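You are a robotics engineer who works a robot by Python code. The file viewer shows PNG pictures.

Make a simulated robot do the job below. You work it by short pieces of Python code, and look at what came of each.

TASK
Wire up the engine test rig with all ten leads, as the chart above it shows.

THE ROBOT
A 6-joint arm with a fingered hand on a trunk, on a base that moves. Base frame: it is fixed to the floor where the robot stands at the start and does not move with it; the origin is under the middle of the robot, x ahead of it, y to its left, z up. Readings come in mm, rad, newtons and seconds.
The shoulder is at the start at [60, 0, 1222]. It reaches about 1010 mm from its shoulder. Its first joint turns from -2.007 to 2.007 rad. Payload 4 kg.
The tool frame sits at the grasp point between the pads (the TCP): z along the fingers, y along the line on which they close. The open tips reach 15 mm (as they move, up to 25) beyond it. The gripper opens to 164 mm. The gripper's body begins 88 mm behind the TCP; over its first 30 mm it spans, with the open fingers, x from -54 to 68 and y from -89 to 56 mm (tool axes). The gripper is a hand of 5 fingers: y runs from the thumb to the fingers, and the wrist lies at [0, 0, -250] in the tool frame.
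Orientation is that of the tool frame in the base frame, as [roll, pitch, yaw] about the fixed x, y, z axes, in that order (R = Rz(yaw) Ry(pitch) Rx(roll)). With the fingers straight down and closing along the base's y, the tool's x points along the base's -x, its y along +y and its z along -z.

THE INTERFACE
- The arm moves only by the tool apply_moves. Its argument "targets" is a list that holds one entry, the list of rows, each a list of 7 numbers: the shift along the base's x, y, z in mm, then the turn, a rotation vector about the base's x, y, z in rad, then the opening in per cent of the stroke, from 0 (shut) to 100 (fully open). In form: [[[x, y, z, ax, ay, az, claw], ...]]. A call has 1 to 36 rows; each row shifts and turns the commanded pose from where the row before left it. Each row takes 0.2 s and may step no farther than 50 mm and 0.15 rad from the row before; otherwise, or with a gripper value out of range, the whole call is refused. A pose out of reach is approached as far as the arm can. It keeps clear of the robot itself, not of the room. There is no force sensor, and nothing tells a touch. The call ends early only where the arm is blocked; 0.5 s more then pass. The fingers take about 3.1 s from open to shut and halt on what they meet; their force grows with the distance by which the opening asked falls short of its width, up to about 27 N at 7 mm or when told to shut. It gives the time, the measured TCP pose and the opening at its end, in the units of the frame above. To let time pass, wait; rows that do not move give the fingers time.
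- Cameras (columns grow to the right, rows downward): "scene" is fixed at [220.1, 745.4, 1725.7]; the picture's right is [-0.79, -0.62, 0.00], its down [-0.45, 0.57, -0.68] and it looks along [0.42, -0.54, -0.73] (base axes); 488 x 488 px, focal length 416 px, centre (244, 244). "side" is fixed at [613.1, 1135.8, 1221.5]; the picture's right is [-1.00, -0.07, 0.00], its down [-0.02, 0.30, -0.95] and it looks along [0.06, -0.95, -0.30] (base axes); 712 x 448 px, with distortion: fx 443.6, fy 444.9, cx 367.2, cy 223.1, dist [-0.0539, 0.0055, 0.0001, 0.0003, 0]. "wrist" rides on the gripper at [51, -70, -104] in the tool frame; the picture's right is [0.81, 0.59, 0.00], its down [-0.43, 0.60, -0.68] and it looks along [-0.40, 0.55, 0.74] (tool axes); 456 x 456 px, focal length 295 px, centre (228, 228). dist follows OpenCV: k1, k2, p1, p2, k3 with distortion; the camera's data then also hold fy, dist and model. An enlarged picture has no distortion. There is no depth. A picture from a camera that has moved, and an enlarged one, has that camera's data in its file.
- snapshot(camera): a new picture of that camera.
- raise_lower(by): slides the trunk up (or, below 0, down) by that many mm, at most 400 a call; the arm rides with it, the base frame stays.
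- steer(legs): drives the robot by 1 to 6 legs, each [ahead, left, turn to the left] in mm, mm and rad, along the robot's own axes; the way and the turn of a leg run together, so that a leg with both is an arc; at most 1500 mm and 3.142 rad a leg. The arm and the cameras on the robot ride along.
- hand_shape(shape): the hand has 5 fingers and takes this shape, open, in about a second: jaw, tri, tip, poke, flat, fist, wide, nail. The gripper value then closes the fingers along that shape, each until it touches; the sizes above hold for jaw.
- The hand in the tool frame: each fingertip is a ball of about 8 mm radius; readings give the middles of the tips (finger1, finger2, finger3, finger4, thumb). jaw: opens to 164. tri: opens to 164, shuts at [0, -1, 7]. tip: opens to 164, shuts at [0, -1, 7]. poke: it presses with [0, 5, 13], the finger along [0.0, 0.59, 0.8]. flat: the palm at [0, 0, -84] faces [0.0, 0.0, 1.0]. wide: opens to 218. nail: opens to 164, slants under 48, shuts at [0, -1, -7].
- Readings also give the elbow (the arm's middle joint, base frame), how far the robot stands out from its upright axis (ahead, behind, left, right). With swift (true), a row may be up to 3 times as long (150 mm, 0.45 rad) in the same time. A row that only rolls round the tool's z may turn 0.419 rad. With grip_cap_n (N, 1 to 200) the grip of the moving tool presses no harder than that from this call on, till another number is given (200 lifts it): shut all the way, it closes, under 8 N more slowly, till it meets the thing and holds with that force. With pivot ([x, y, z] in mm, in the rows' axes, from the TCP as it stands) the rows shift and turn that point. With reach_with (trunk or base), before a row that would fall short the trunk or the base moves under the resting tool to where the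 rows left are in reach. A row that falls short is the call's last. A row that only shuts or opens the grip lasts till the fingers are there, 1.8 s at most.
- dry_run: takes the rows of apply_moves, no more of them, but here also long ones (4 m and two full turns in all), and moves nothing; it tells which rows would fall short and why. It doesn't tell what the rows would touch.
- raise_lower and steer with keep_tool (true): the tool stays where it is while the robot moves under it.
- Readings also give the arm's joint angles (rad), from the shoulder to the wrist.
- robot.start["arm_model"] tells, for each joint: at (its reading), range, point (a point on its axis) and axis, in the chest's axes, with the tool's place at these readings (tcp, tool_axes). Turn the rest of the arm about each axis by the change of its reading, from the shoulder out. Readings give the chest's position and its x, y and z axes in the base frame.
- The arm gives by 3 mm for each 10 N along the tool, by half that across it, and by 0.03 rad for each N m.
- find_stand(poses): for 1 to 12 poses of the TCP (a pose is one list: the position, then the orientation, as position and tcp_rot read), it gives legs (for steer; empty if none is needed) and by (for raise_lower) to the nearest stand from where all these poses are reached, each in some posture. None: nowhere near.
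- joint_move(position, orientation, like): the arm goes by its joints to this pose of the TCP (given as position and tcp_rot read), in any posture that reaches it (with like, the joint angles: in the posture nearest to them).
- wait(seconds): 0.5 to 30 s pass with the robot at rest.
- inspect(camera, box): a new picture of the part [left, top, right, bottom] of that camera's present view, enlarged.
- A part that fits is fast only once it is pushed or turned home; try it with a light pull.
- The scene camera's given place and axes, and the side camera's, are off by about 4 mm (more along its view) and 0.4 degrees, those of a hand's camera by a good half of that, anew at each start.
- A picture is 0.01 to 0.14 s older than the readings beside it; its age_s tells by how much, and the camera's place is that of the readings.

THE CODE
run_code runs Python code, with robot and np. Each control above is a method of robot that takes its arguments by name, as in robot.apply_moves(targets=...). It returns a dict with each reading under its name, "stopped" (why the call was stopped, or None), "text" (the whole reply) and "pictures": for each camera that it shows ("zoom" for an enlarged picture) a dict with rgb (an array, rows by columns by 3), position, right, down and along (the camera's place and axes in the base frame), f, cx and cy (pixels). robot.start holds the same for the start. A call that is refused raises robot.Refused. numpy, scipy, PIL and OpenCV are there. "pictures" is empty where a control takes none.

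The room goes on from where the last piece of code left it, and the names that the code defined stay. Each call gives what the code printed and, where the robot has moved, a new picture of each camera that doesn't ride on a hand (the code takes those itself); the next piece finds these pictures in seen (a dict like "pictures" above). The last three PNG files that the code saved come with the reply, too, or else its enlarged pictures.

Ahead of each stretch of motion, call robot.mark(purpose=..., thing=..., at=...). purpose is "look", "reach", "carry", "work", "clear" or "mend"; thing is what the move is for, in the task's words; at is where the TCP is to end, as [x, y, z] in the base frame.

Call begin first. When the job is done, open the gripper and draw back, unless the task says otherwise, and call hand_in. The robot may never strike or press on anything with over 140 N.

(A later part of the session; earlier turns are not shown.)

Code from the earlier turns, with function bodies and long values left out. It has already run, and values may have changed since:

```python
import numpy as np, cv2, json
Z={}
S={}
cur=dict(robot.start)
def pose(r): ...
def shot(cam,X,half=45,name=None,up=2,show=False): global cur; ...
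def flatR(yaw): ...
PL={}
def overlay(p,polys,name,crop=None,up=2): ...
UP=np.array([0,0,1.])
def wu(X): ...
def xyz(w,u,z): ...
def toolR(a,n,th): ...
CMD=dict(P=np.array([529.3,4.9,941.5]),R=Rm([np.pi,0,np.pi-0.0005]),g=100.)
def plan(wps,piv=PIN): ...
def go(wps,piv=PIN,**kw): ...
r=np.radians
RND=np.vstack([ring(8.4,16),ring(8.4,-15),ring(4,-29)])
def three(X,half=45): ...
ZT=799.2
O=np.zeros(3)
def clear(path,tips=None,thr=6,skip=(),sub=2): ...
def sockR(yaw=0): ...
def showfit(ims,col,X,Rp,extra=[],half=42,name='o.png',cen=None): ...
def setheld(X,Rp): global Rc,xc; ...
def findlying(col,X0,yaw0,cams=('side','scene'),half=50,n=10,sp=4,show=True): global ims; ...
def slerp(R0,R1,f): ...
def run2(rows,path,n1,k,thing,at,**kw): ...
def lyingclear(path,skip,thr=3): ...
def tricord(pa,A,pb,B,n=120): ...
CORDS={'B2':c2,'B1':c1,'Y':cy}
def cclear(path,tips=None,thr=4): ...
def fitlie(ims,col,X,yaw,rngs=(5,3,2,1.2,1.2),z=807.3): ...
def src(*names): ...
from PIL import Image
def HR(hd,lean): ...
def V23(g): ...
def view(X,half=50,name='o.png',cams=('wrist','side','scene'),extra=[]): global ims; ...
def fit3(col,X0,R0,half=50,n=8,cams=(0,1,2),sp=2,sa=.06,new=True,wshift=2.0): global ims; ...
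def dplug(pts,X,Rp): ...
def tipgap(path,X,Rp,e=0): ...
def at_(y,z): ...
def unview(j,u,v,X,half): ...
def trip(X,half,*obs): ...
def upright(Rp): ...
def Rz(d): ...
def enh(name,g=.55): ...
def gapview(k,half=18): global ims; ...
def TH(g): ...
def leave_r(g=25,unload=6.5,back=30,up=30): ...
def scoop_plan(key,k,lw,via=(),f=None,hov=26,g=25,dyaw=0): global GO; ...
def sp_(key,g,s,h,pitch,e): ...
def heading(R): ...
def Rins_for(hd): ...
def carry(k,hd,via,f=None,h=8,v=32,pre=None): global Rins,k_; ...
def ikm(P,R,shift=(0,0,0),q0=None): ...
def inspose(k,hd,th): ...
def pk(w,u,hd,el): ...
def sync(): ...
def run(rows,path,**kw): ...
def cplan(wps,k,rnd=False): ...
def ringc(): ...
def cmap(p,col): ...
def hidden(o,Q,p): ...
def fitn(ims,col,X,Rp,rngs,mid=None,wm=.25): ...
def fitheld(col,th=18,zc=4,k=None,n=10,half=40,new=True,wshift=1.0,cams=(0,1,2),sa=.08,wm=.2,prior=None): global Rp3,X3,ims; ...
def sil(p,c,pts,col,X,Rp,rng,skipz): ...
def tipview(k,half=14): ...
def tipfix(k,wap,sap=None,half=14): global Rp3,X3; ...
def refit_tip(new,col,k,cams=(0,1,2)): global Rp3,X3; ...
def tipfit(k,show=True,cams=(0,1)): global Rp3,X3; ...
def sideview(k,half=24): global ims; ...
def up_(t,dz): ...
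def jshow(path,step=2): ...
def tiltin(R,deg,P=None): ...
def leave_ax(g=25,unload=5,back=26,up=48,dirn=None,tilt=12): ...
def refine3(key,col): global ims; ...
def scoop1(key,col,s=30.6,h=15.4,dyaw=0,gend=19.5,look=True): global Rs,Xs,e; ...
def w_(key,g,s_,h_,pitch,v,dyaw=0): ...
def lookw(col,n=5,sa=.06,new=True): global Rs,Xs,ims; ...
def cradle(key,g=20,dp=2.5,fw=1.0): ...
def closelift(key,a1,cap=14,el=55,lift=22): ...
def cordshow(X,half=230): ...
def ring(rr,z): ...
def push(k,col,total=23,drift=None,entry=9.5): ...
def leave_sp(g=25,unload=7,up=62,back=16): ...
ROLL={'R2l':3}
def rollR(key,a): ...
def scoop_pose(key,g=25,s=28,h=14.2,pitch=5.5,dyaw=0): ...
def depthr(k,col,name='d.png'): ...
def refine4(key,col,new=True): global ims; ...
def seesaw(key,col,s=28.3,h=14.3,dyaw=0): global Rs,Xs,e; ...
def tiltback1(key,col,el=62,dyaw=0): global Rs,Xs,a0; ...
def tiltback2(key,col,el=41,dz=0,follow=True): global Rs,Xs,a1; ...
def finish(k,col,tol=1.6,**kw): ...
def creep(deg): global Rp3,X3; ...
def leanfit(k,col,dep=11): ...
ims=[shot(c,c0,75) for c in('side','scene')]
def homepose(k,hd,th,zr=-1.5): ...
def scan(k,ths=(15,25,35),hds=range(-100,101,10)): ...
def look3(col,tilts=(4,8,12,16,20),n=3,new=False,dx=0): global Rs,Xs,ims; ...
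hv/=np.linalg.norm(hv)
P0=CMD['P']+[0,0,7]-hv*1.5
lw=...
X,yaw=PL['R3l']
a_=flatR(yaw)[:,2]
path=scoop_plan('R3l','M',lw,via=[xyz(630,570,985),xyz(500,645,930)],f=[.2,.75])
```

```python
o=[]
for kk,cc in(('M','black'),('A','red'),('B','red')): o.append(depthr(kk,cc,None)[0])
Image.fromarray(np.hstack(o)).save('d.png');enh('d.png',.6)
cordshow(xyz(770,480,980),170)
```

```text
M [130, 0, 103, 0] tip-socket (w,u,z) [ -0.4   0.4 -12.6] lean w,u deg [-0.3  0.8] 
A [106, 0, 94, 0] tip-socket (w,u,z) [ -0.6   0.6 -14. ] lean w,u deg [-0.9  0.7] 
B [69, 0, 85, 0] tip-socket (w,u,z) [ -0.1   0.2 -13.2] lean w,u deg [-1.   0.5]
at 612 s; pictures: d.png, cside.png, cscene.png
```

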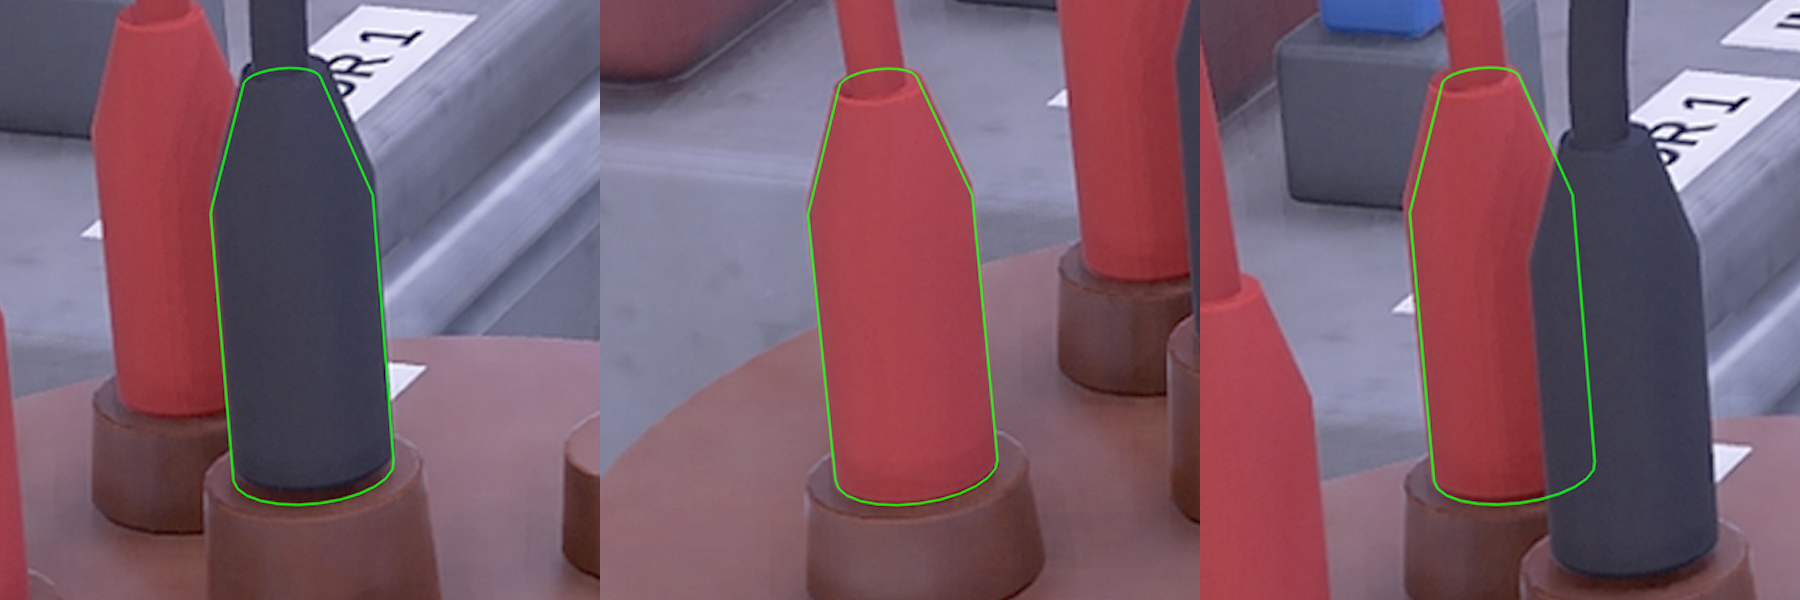

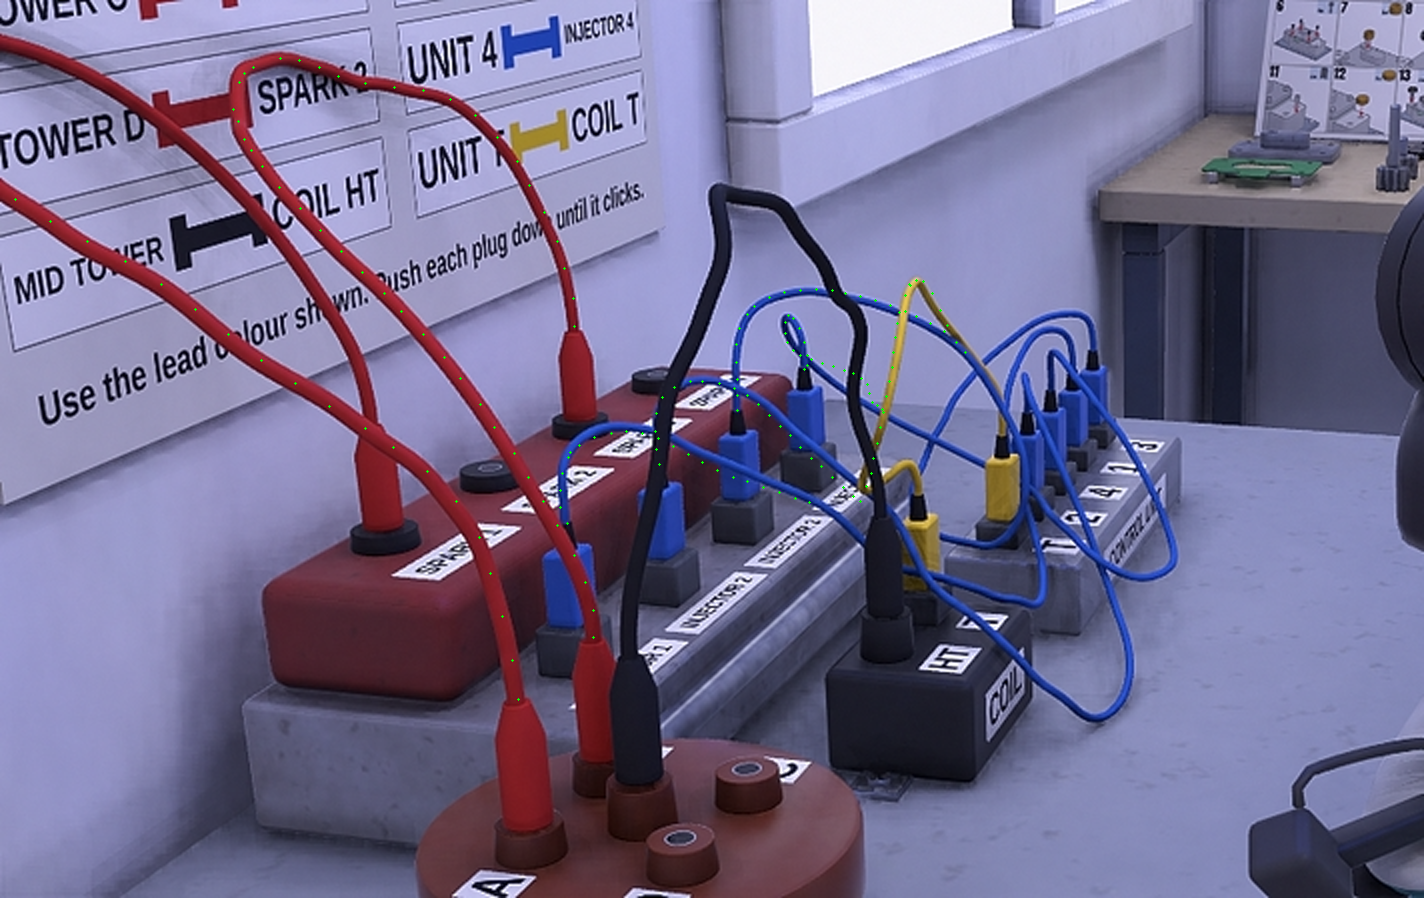

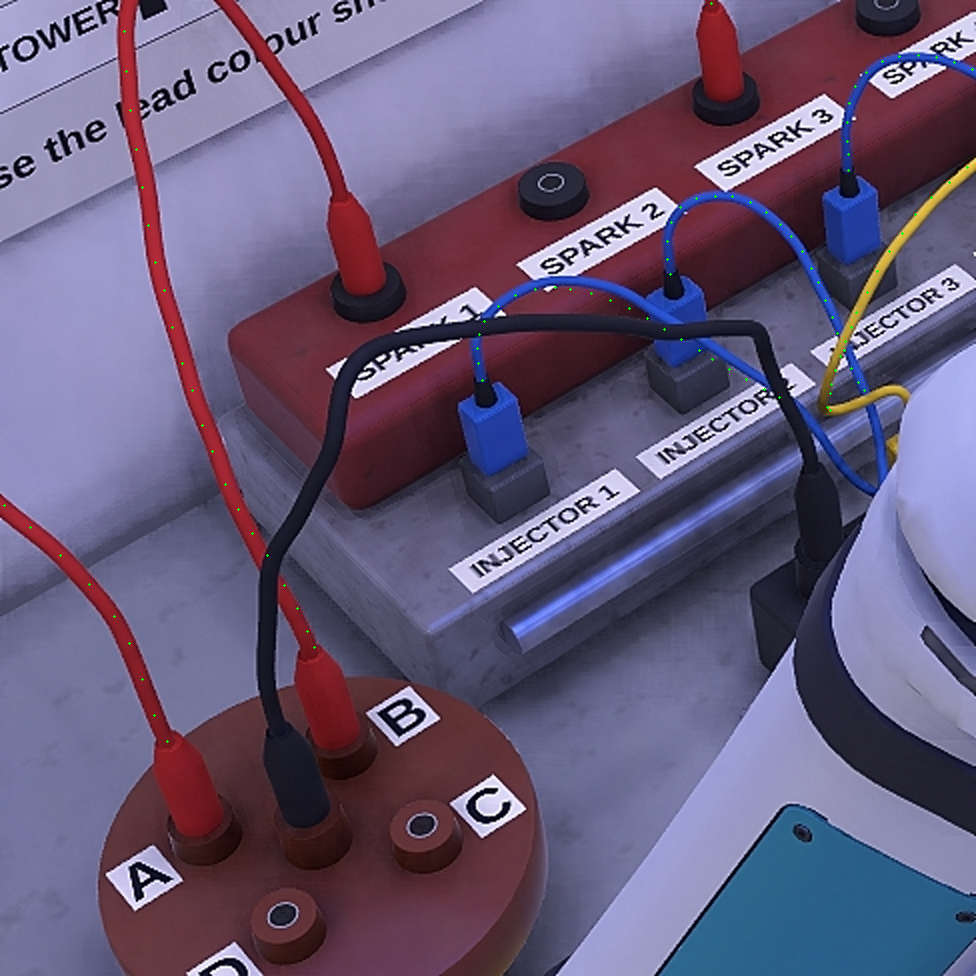

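```python
CORDS['K']=tricord(Z['cside'],[(628,655),(632,590),(652,510),(665,400),(695,330),(722,260),(718,192),(745,197),(785,210),(820,255),(840,295),(860,320),(854,390),(872,450),(880,515)],Z['cscene'],[(277,730),(266,670),(272,560),(320,480),(345,385),(385,343),(470,328),(560,321),(660,330),(755,328),(775,370),(800,420),(810,465)])
print(np.array([wu(x) for x in CORDS['K'][::8]]).round(0).tolist())
print(list(Z.keys()))
o=[]
for kk in('A','B','M'):
    row=[]
    for cam in('side','scene'):
        p=shot(cam,S[kk]+[0,0,20],45);row.append(overlay(p,[(RND@sockR().T+S[kk]+[0,0,16],(0,255,0))],None,(S[kk]+[0,0,2],15)))
    o.append(np.vstack(row))
Image.fromarray(np.hstack(o)).save('d.png');enh('d.png',.6)
p=shot('side',xyz(870,450,1010),215);im=cv2.resize(p['rgb'],None,fx=2,fy=2,interpolation=cv2.INTER_CUBIC);Image.fromarray(im).save('cside.png')
```

```text
[[765.0, 579.0, 935.0], [763.0, 577.0, 956.0], [756.0, 577.0, 978.0], [751.0, 576.0, 999.0], [751.0, 570.0, 1018.0], [749.0, 558.0, 1035.0], [740.0, 551.0, 1052.0], [737.0, 542.0, 1067.0], [745.0, 529.0, 1081.0], [750.0, 511.0, 1086.0], [748.0, 491.0, 1080.0], [743.0, 470.0, 1073.0], [743.0, 449.0, 1059.0], [745.0, 427.0, 1040.0], [749.0, 397.0, 1021.0], [751.0, 374.0, 1000.0], [761.0, 364.0, 970.0], [753.0, 360.0, 943.0], [754.0, 358.0, 916.0]]
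['s_dist', 's_coil', 's_unit', 's_eng', 's_left', 's_right', 'd_dist', 'd_eng', 'd_unit', 'd_left', 'd_right', 'w_right', 'w_unit', 'w_eng', 'd_hand', 's_hand', 'scene0', 'side0', 'd_robot', 'w1', 'w1u', 'w1i', 'd1h', 's1h', 'w2', 'd2', 's2', 'w', 'd3', 's3', 'w4', 'w3', 's_now', 'd5', 's5', 'w5', 's6', 'd6', 's7', 'd7', 'z1', 'z2', 'z3', 'sA', 'sB', 'wA', 'cside', 'cscene']
at 612 s; pictures: d.png, cside.png
```

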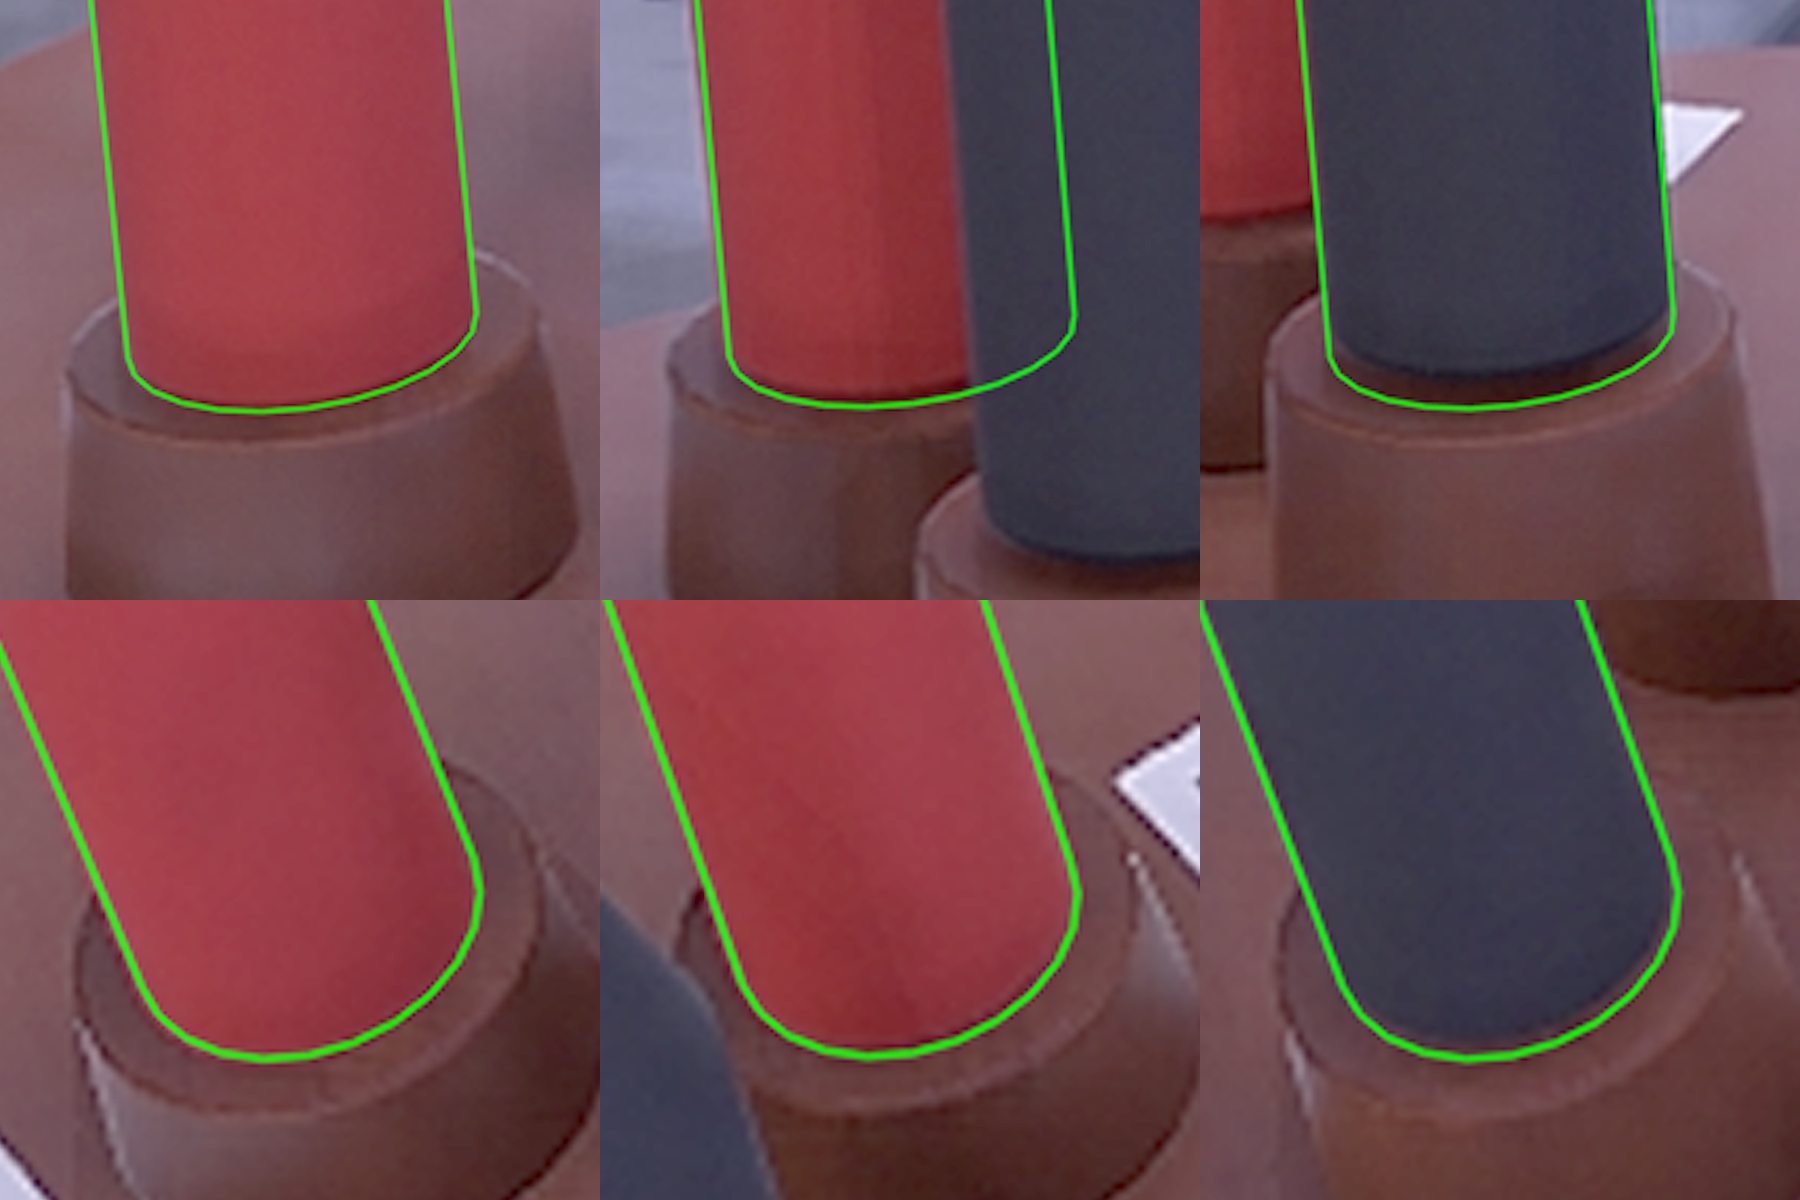

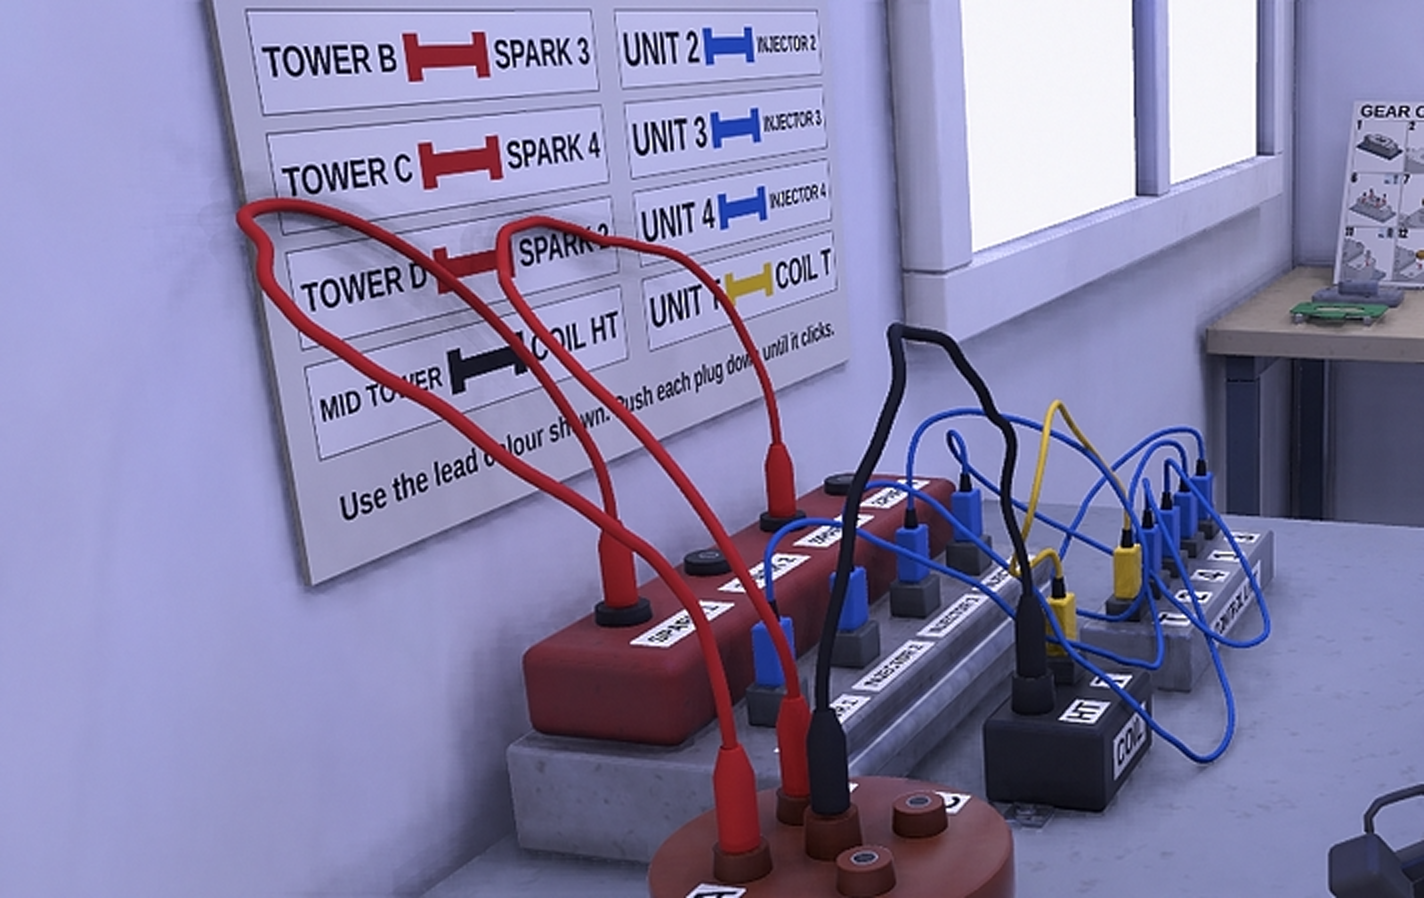

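```python
k='M';RM=GO[1][0][1].copy();PM=S[k]+[0,0,16+1.6]-RM@xc;print(PM-P0,heading(RM),RM@Rc[:,2])
hv=RM[:,1]*[1,1,0];hv/=np.linalg.norm(hv);lv=np.cross(UP,hv)
R0=CMD['R'].copy()
wps=[(xyz(500,640,925),slerp(R0,RM,.3),26,38),(xyz(625,545,965),slerp(R0,RM,.88),28,42),(PM+[0,0,44]-62*hv+2*lv,RM,28,30),(PM+[0,0,36]-22*hv+1*lv,RM,25,16),(PM+[0,0,22]-3*hv,RM,20,12),(PM+[0,0,12],RM,18,10)]
rows,path=plan(wps,O);print(len(rows),clear(path,None,5),cclear(path),robot.dry_run(targets=[rows])['text'][:40]);jshow(path)
print(clear([(PM,RM,17)],None,5))
```

```text
[0.9 0.1 3.1] 34.7505995849172 [ 0.  0. -1.]
25 {'pB/f4.6': (1.8, 24), 'pM/f5.7': (1.6, 24), 'pA/f2.7': (4.2, 24), 'pM/f1.7': (5.0, 24), 'pM/f4.7': (4.2, 24)} {'K/palm': (-17.6, 19), 'K/f3': (3.3, 19), 'K/neck': (-22.8, 24), 'R2/f3': (3.3, 23), 'K/wrist': (-5.8, 24)} every row is in reach
fingertips at the 
max step 13.0 at 13 J5 [29.0, 32.0, 34.0, 32.0, 30.0, 27.0, 24.0, 22.0, 24.0, 26.0, 28.0, 29.0, 28.0] J4 [9.0, 3.0, -2.0, -5.0, -7.0, -7.0, -3.0, 5.0, 11.0, 13.0, 12.0, 12.0, 12.0] J6 end -22.0 J3 max 118.0
{'pA/f2.6': (3.2, 0), 'pB/f4.6': (2.1, 0), 'pM/f1.7': (4.2, 0), 'pM/f4.7': (3.4, 0), 'pM/f5.7': (0.8, 0)}
at 612 s; pictures: scene, side
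```

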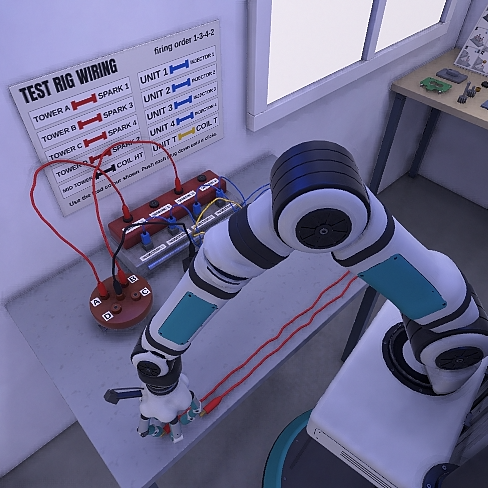

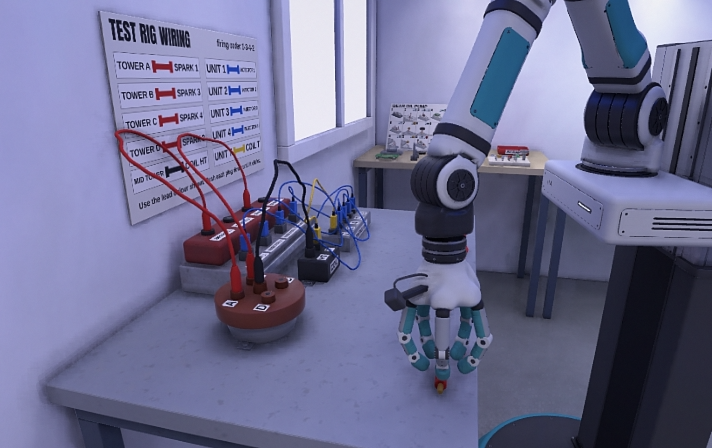

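```python
robot.mark(purpose='mend',thing='black lead plug in MID TOWER',at=PM.round(0).tolist())
run(rows,path,grip_cap_n=14);print(cur['fingertips'])
ims=three(S[k]+[0,0,25],50);P,R=pose(cur)
showfit(ims,'black',S[k]+[0,0,17.6],sockR(),[(P+R@t,(255,0,0)) for t in np.array(cur['fingertips'])],half=48,cen=S[k]+[0,0,30]);enh('o.png',.65)
print([wu(P+R@t-S[k]).tolist() for t in np.array(cur['fingertips'])])
```

```text
t 617.6 err [0.1 2.6 1.7] [-0.14, -0.16, -0.19] w 29.4
[[21.6, -7.2, 7.7], [12.8, 18.2, 5.5], [-12.8, 18.1, 6.7], [-20.9, -6.7, 6.1], [-0.1, -23.6, 6.5]]
[[-16.423344393598025, 18.118753038427542, 33.531306267352534], [7.40049121865675, 23.84761389786457, 44.80273075467767], [22.337042534944832, 3.074961397843377, 43.31735440867794], [7.825123849282537, -16.807159115396253, 34.65043454301974], [-16.897550381868257, -8.60309181813392, 28.334371002935086]]
at 618 s; pictures: scene, side, o.png
```

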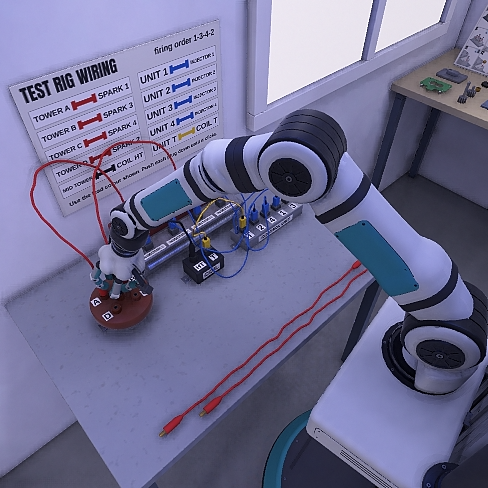

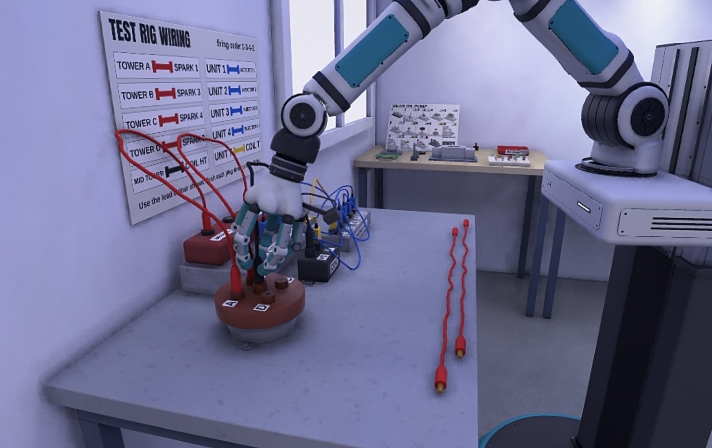

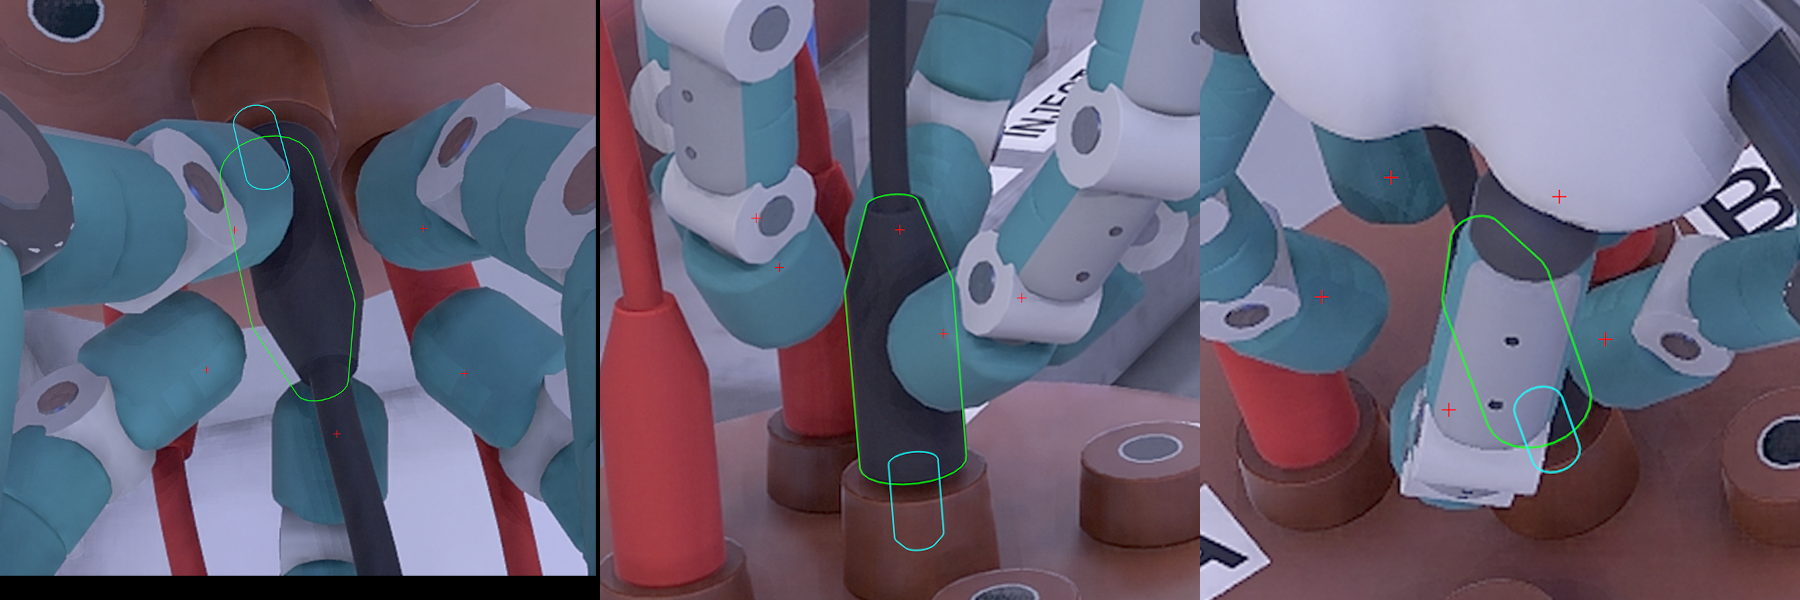

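```python
go([(PM+[0,0,4],None,14,8),(PM+[0,0,1]-lv*.5,None,9,5),(None,None,0,5),(None,None,0,5)],O,grip_cap_n=27);print(cur['fingertips'])
zc=CMD['R'][:,2]*[1,1,0];Pg=CMD['P'].copy();z0=cur['position'][2]
go([(Pg+zc*2.6-[0,0,11],None,0,2.3)],O);print(cur['fingertips'],cur['position'][2]-z0);sideview(k);leanfit(k,'black',14);
```

```text
t 619.2 err [-2.4  1.7 -0.5] [-0.17, 0.01, -0.18] w 20.9
[[12.6, -4.3, 4.1], [7.7, 10.6, 4.4], [-8.6, 10.8, 3.9], [-13.8, -4.1, 4.0], [0.5, -15.6, 5.1]]
t 620.4 err [-2.6  2.4  7.6] [-0.19, -0.06, -0.18] w 21.9
[[12.4, -4.4, 2.7], [6.9, 9.9, 2.9], [-8.6, 10.8, 3.9], [-13.8, -4.1, 4.0], [0.2, -13.5, 3.2]] -2.8999999999999773
[52, 65, 0] top leans (w,u) deg [-1.4 -0.7] depth 14.3
at 620 s; pictures: scene, side, o.png
```

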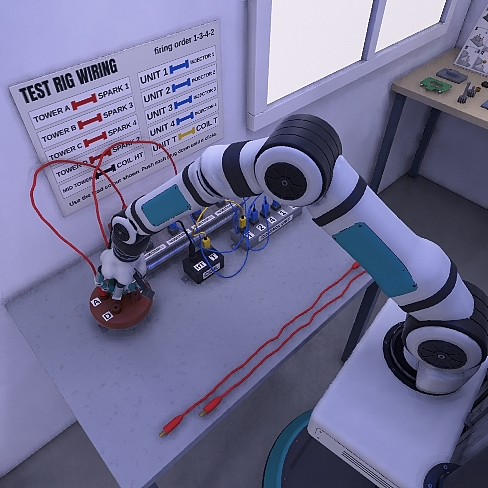

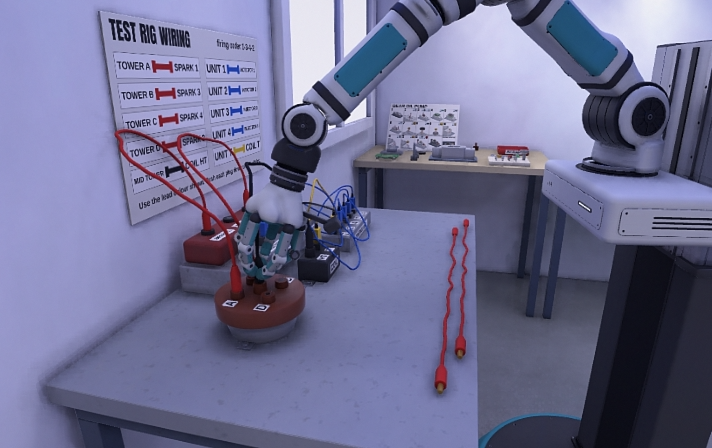

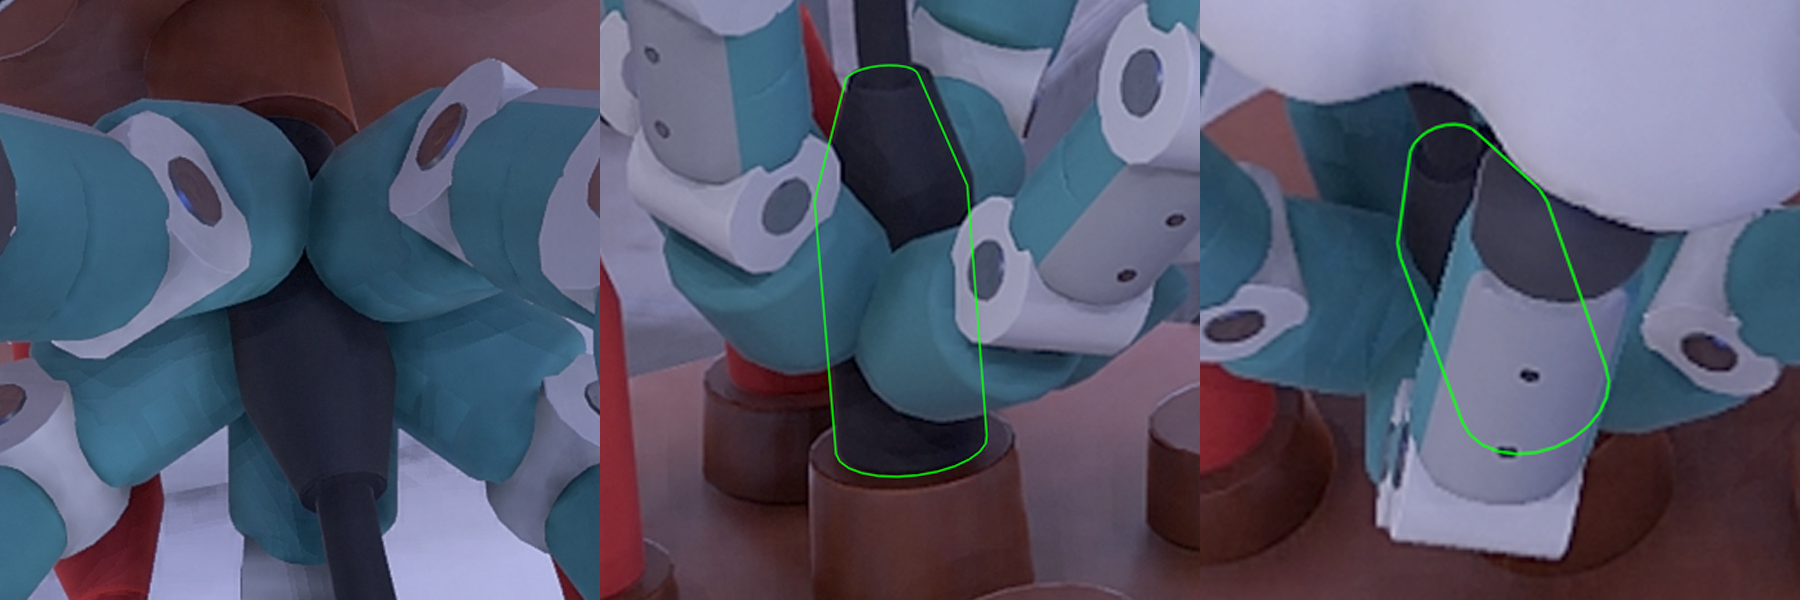

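```python
robot.mark(purpose='clear',thing='plug in MID TOWER',at=(CMD['P']+[0,0,7]).round(0).tolist())
Pq=CMD['P']+[0,0,5]-zc*2
go([(Pq,None,0,5),(None,None,19,5),(Pq+[0,0,4],None,19,5)],O);print(cur['fingertips']);sideview(k);leanfit(k,'black',14);
```

```text
t 622.5 err [-0.2  1.9  0.9] [0.01, -0.09, -0.13] w 32.2
[[20.8, -7.3, 5.9], [13.5, 18.4, 6.0], [-13.5, 18.3, 5.4], [-22.2, -7.0, 5.1], [0.9, -22.9, 5.3]]
[62, 89, 6] top leans (w,u) deg [-1.5  3.1] depth 13.9
at 622 s; pictures: scene, side, o.png
```

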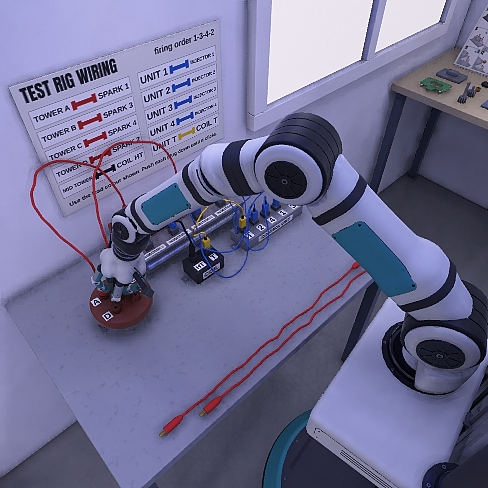

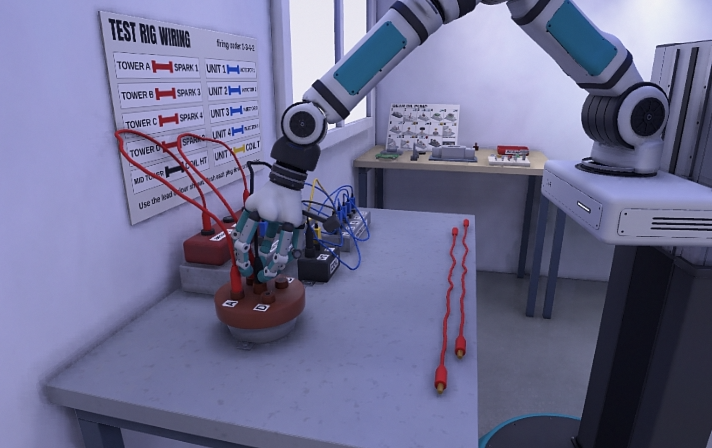

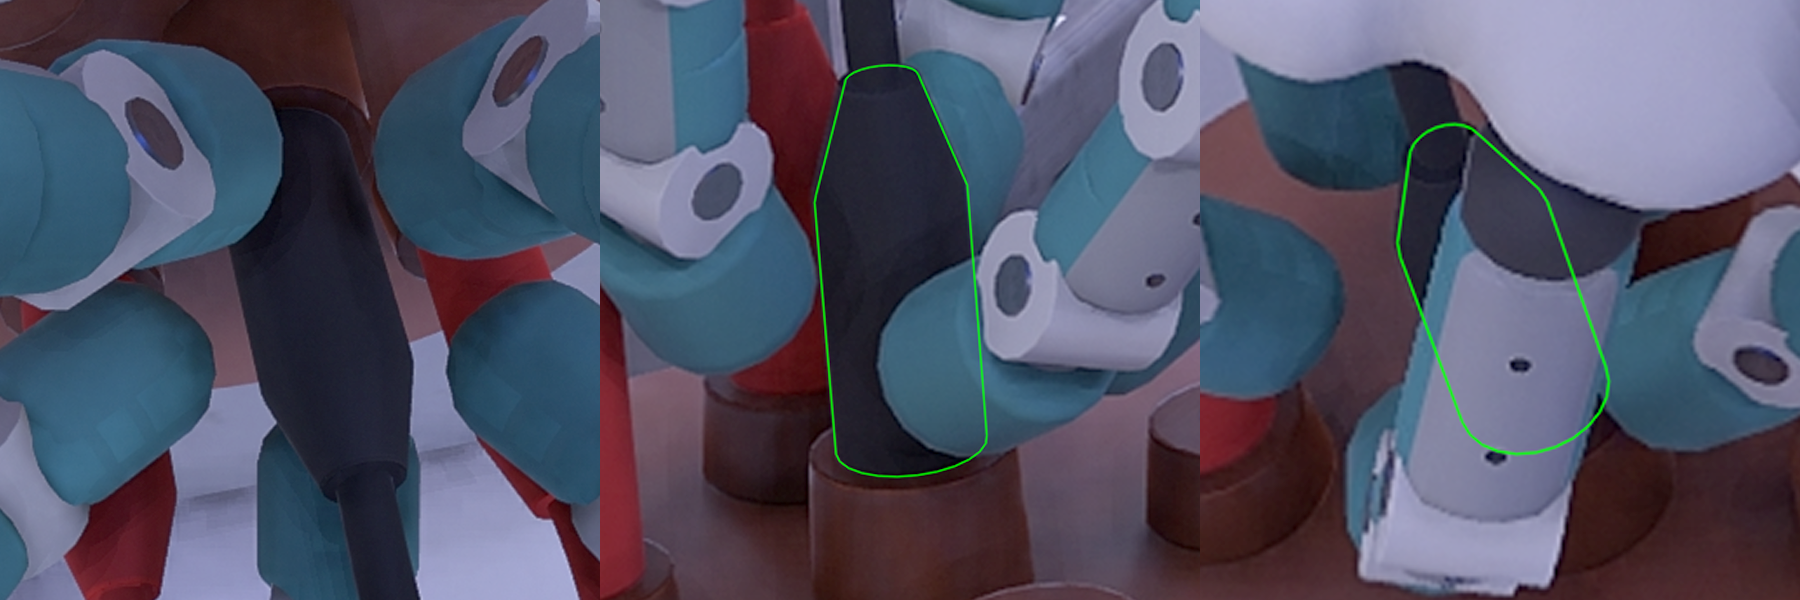

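```python
P0=CMD['P'].copy()
lw=[(P0+[0,0,20]-2*hv,None,21,11),(P0+[0,0,36]-22*hv,None,25,14),(P0+[0,0,46]-60*hv,None,25,20)]
path=scoop_plan('R3l','M',lw,via=[xyz(630,560,965),xyz(500,645,920)],f=[.2,.75],hov=22)
run2(*GO);depthr('M','black');refine4('R3l','red')
```

```text
26 {} {'K/palm': (-17.9, 2), 'K/neck': (-9.0, 0)} | pick {} {} every row is in reach
t 624.2 err [-0.8  2.2  0.4] [0.06, -0.19, -0.13] w 41.8
t 628.7 err [-0.7  1.6  1.4] [-0.35, 0.14, -0.03] w 41.8
M [126, 0, 103, 0] tip-socket (w,u,z) [ -0.4   0.2 -14.5] lean w,u deg [-0.9  0.2] 
106 moved [1.  0.2 0. ] -0.1
at 629 s; pictures: scene, side, d.png, o.png
```

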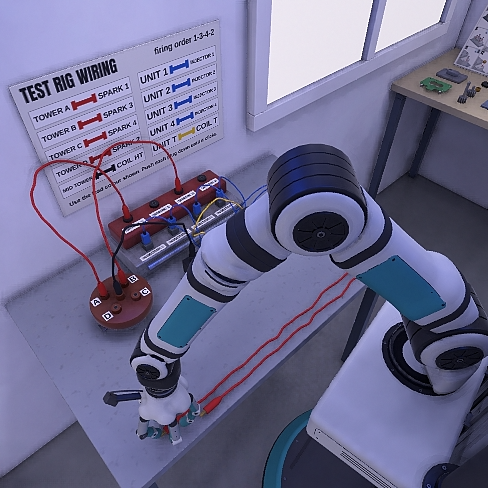

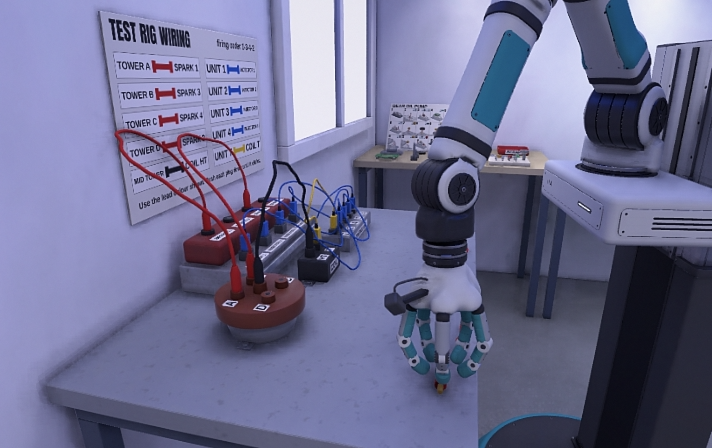

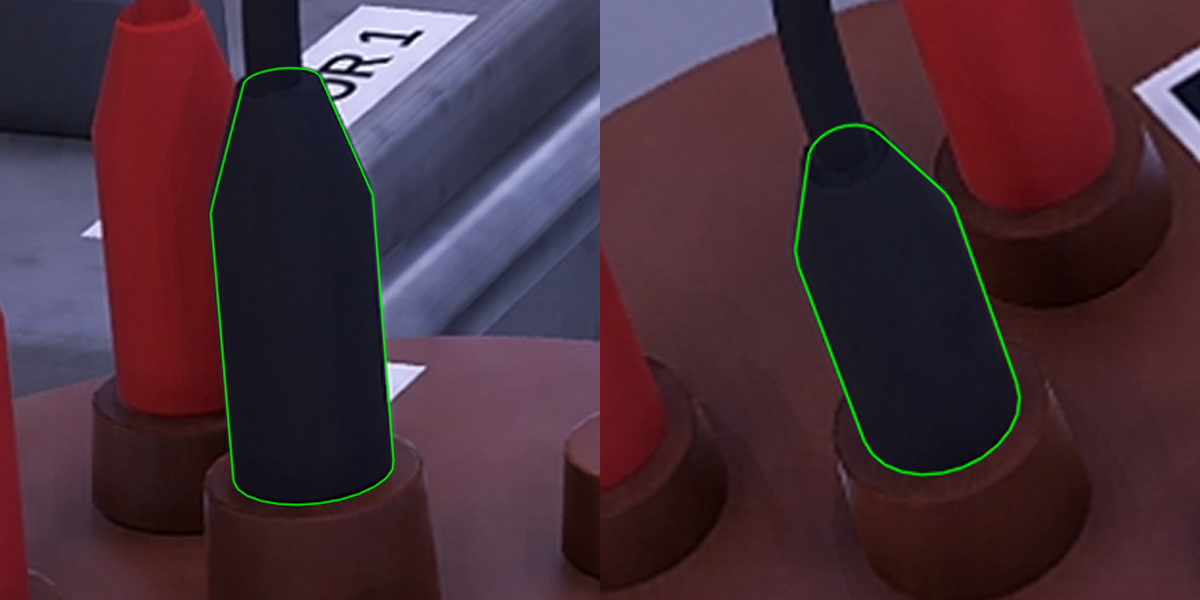

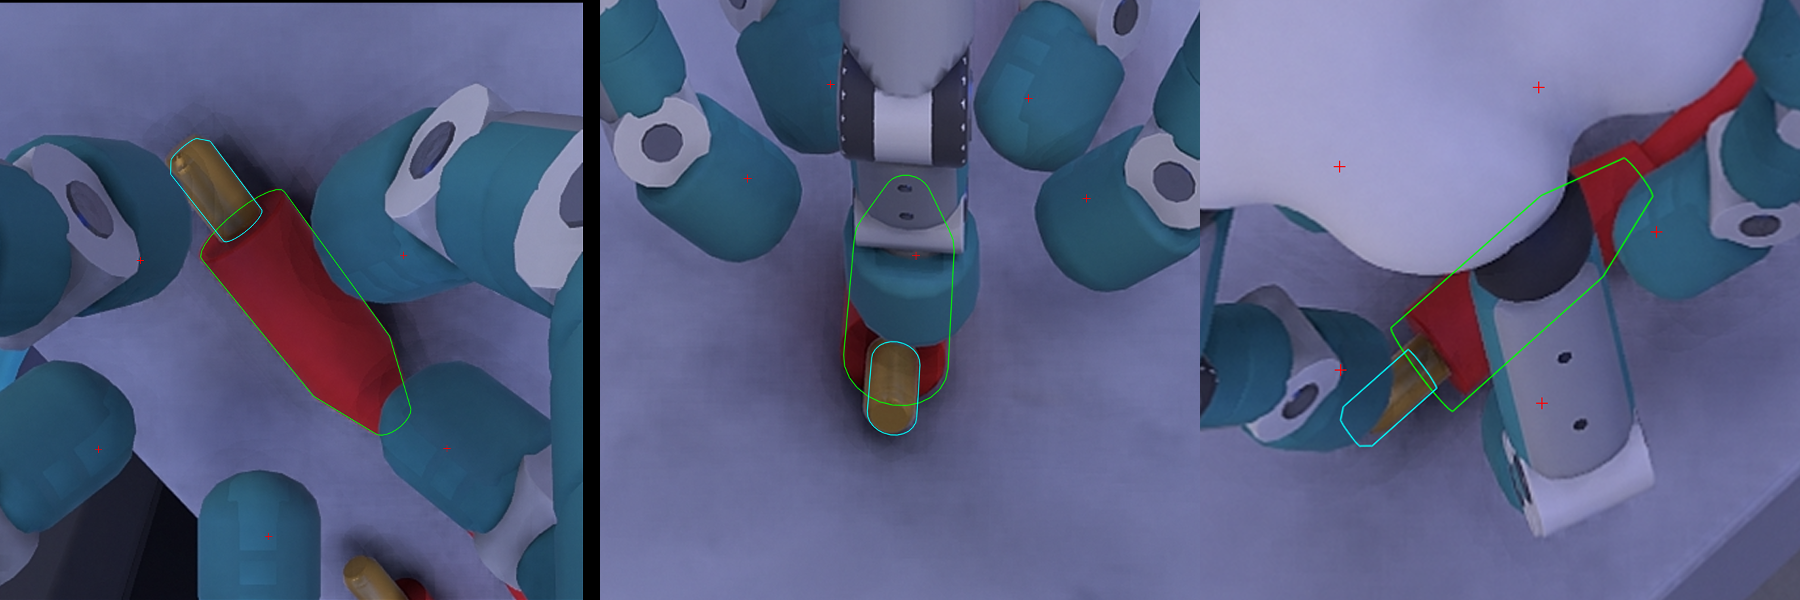

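```python
seesaw('R3l','red')
```

```text
t 630.3 err [-1.1  2.3  2.1] [-0.24, 0.13, 0.13] w 40.6
[0, 0, 24, 9] hand offset [4.4 3.2 0. ] tilt 12.0 h 18.9 theta 72.7 skew -1.3 tips in plug [[24.4, 3.4, 6.1], [12.2, 12.7, -24.2], [-20.9, 11.9, -22.9], [-29.8, 3.0, 6.4], [-2.4, -2.1, 27.1]] tips h [12.8, 10.8, 13.2, 16.4, 15.4]
at 632 s; pictures: scene, side, o.png
```

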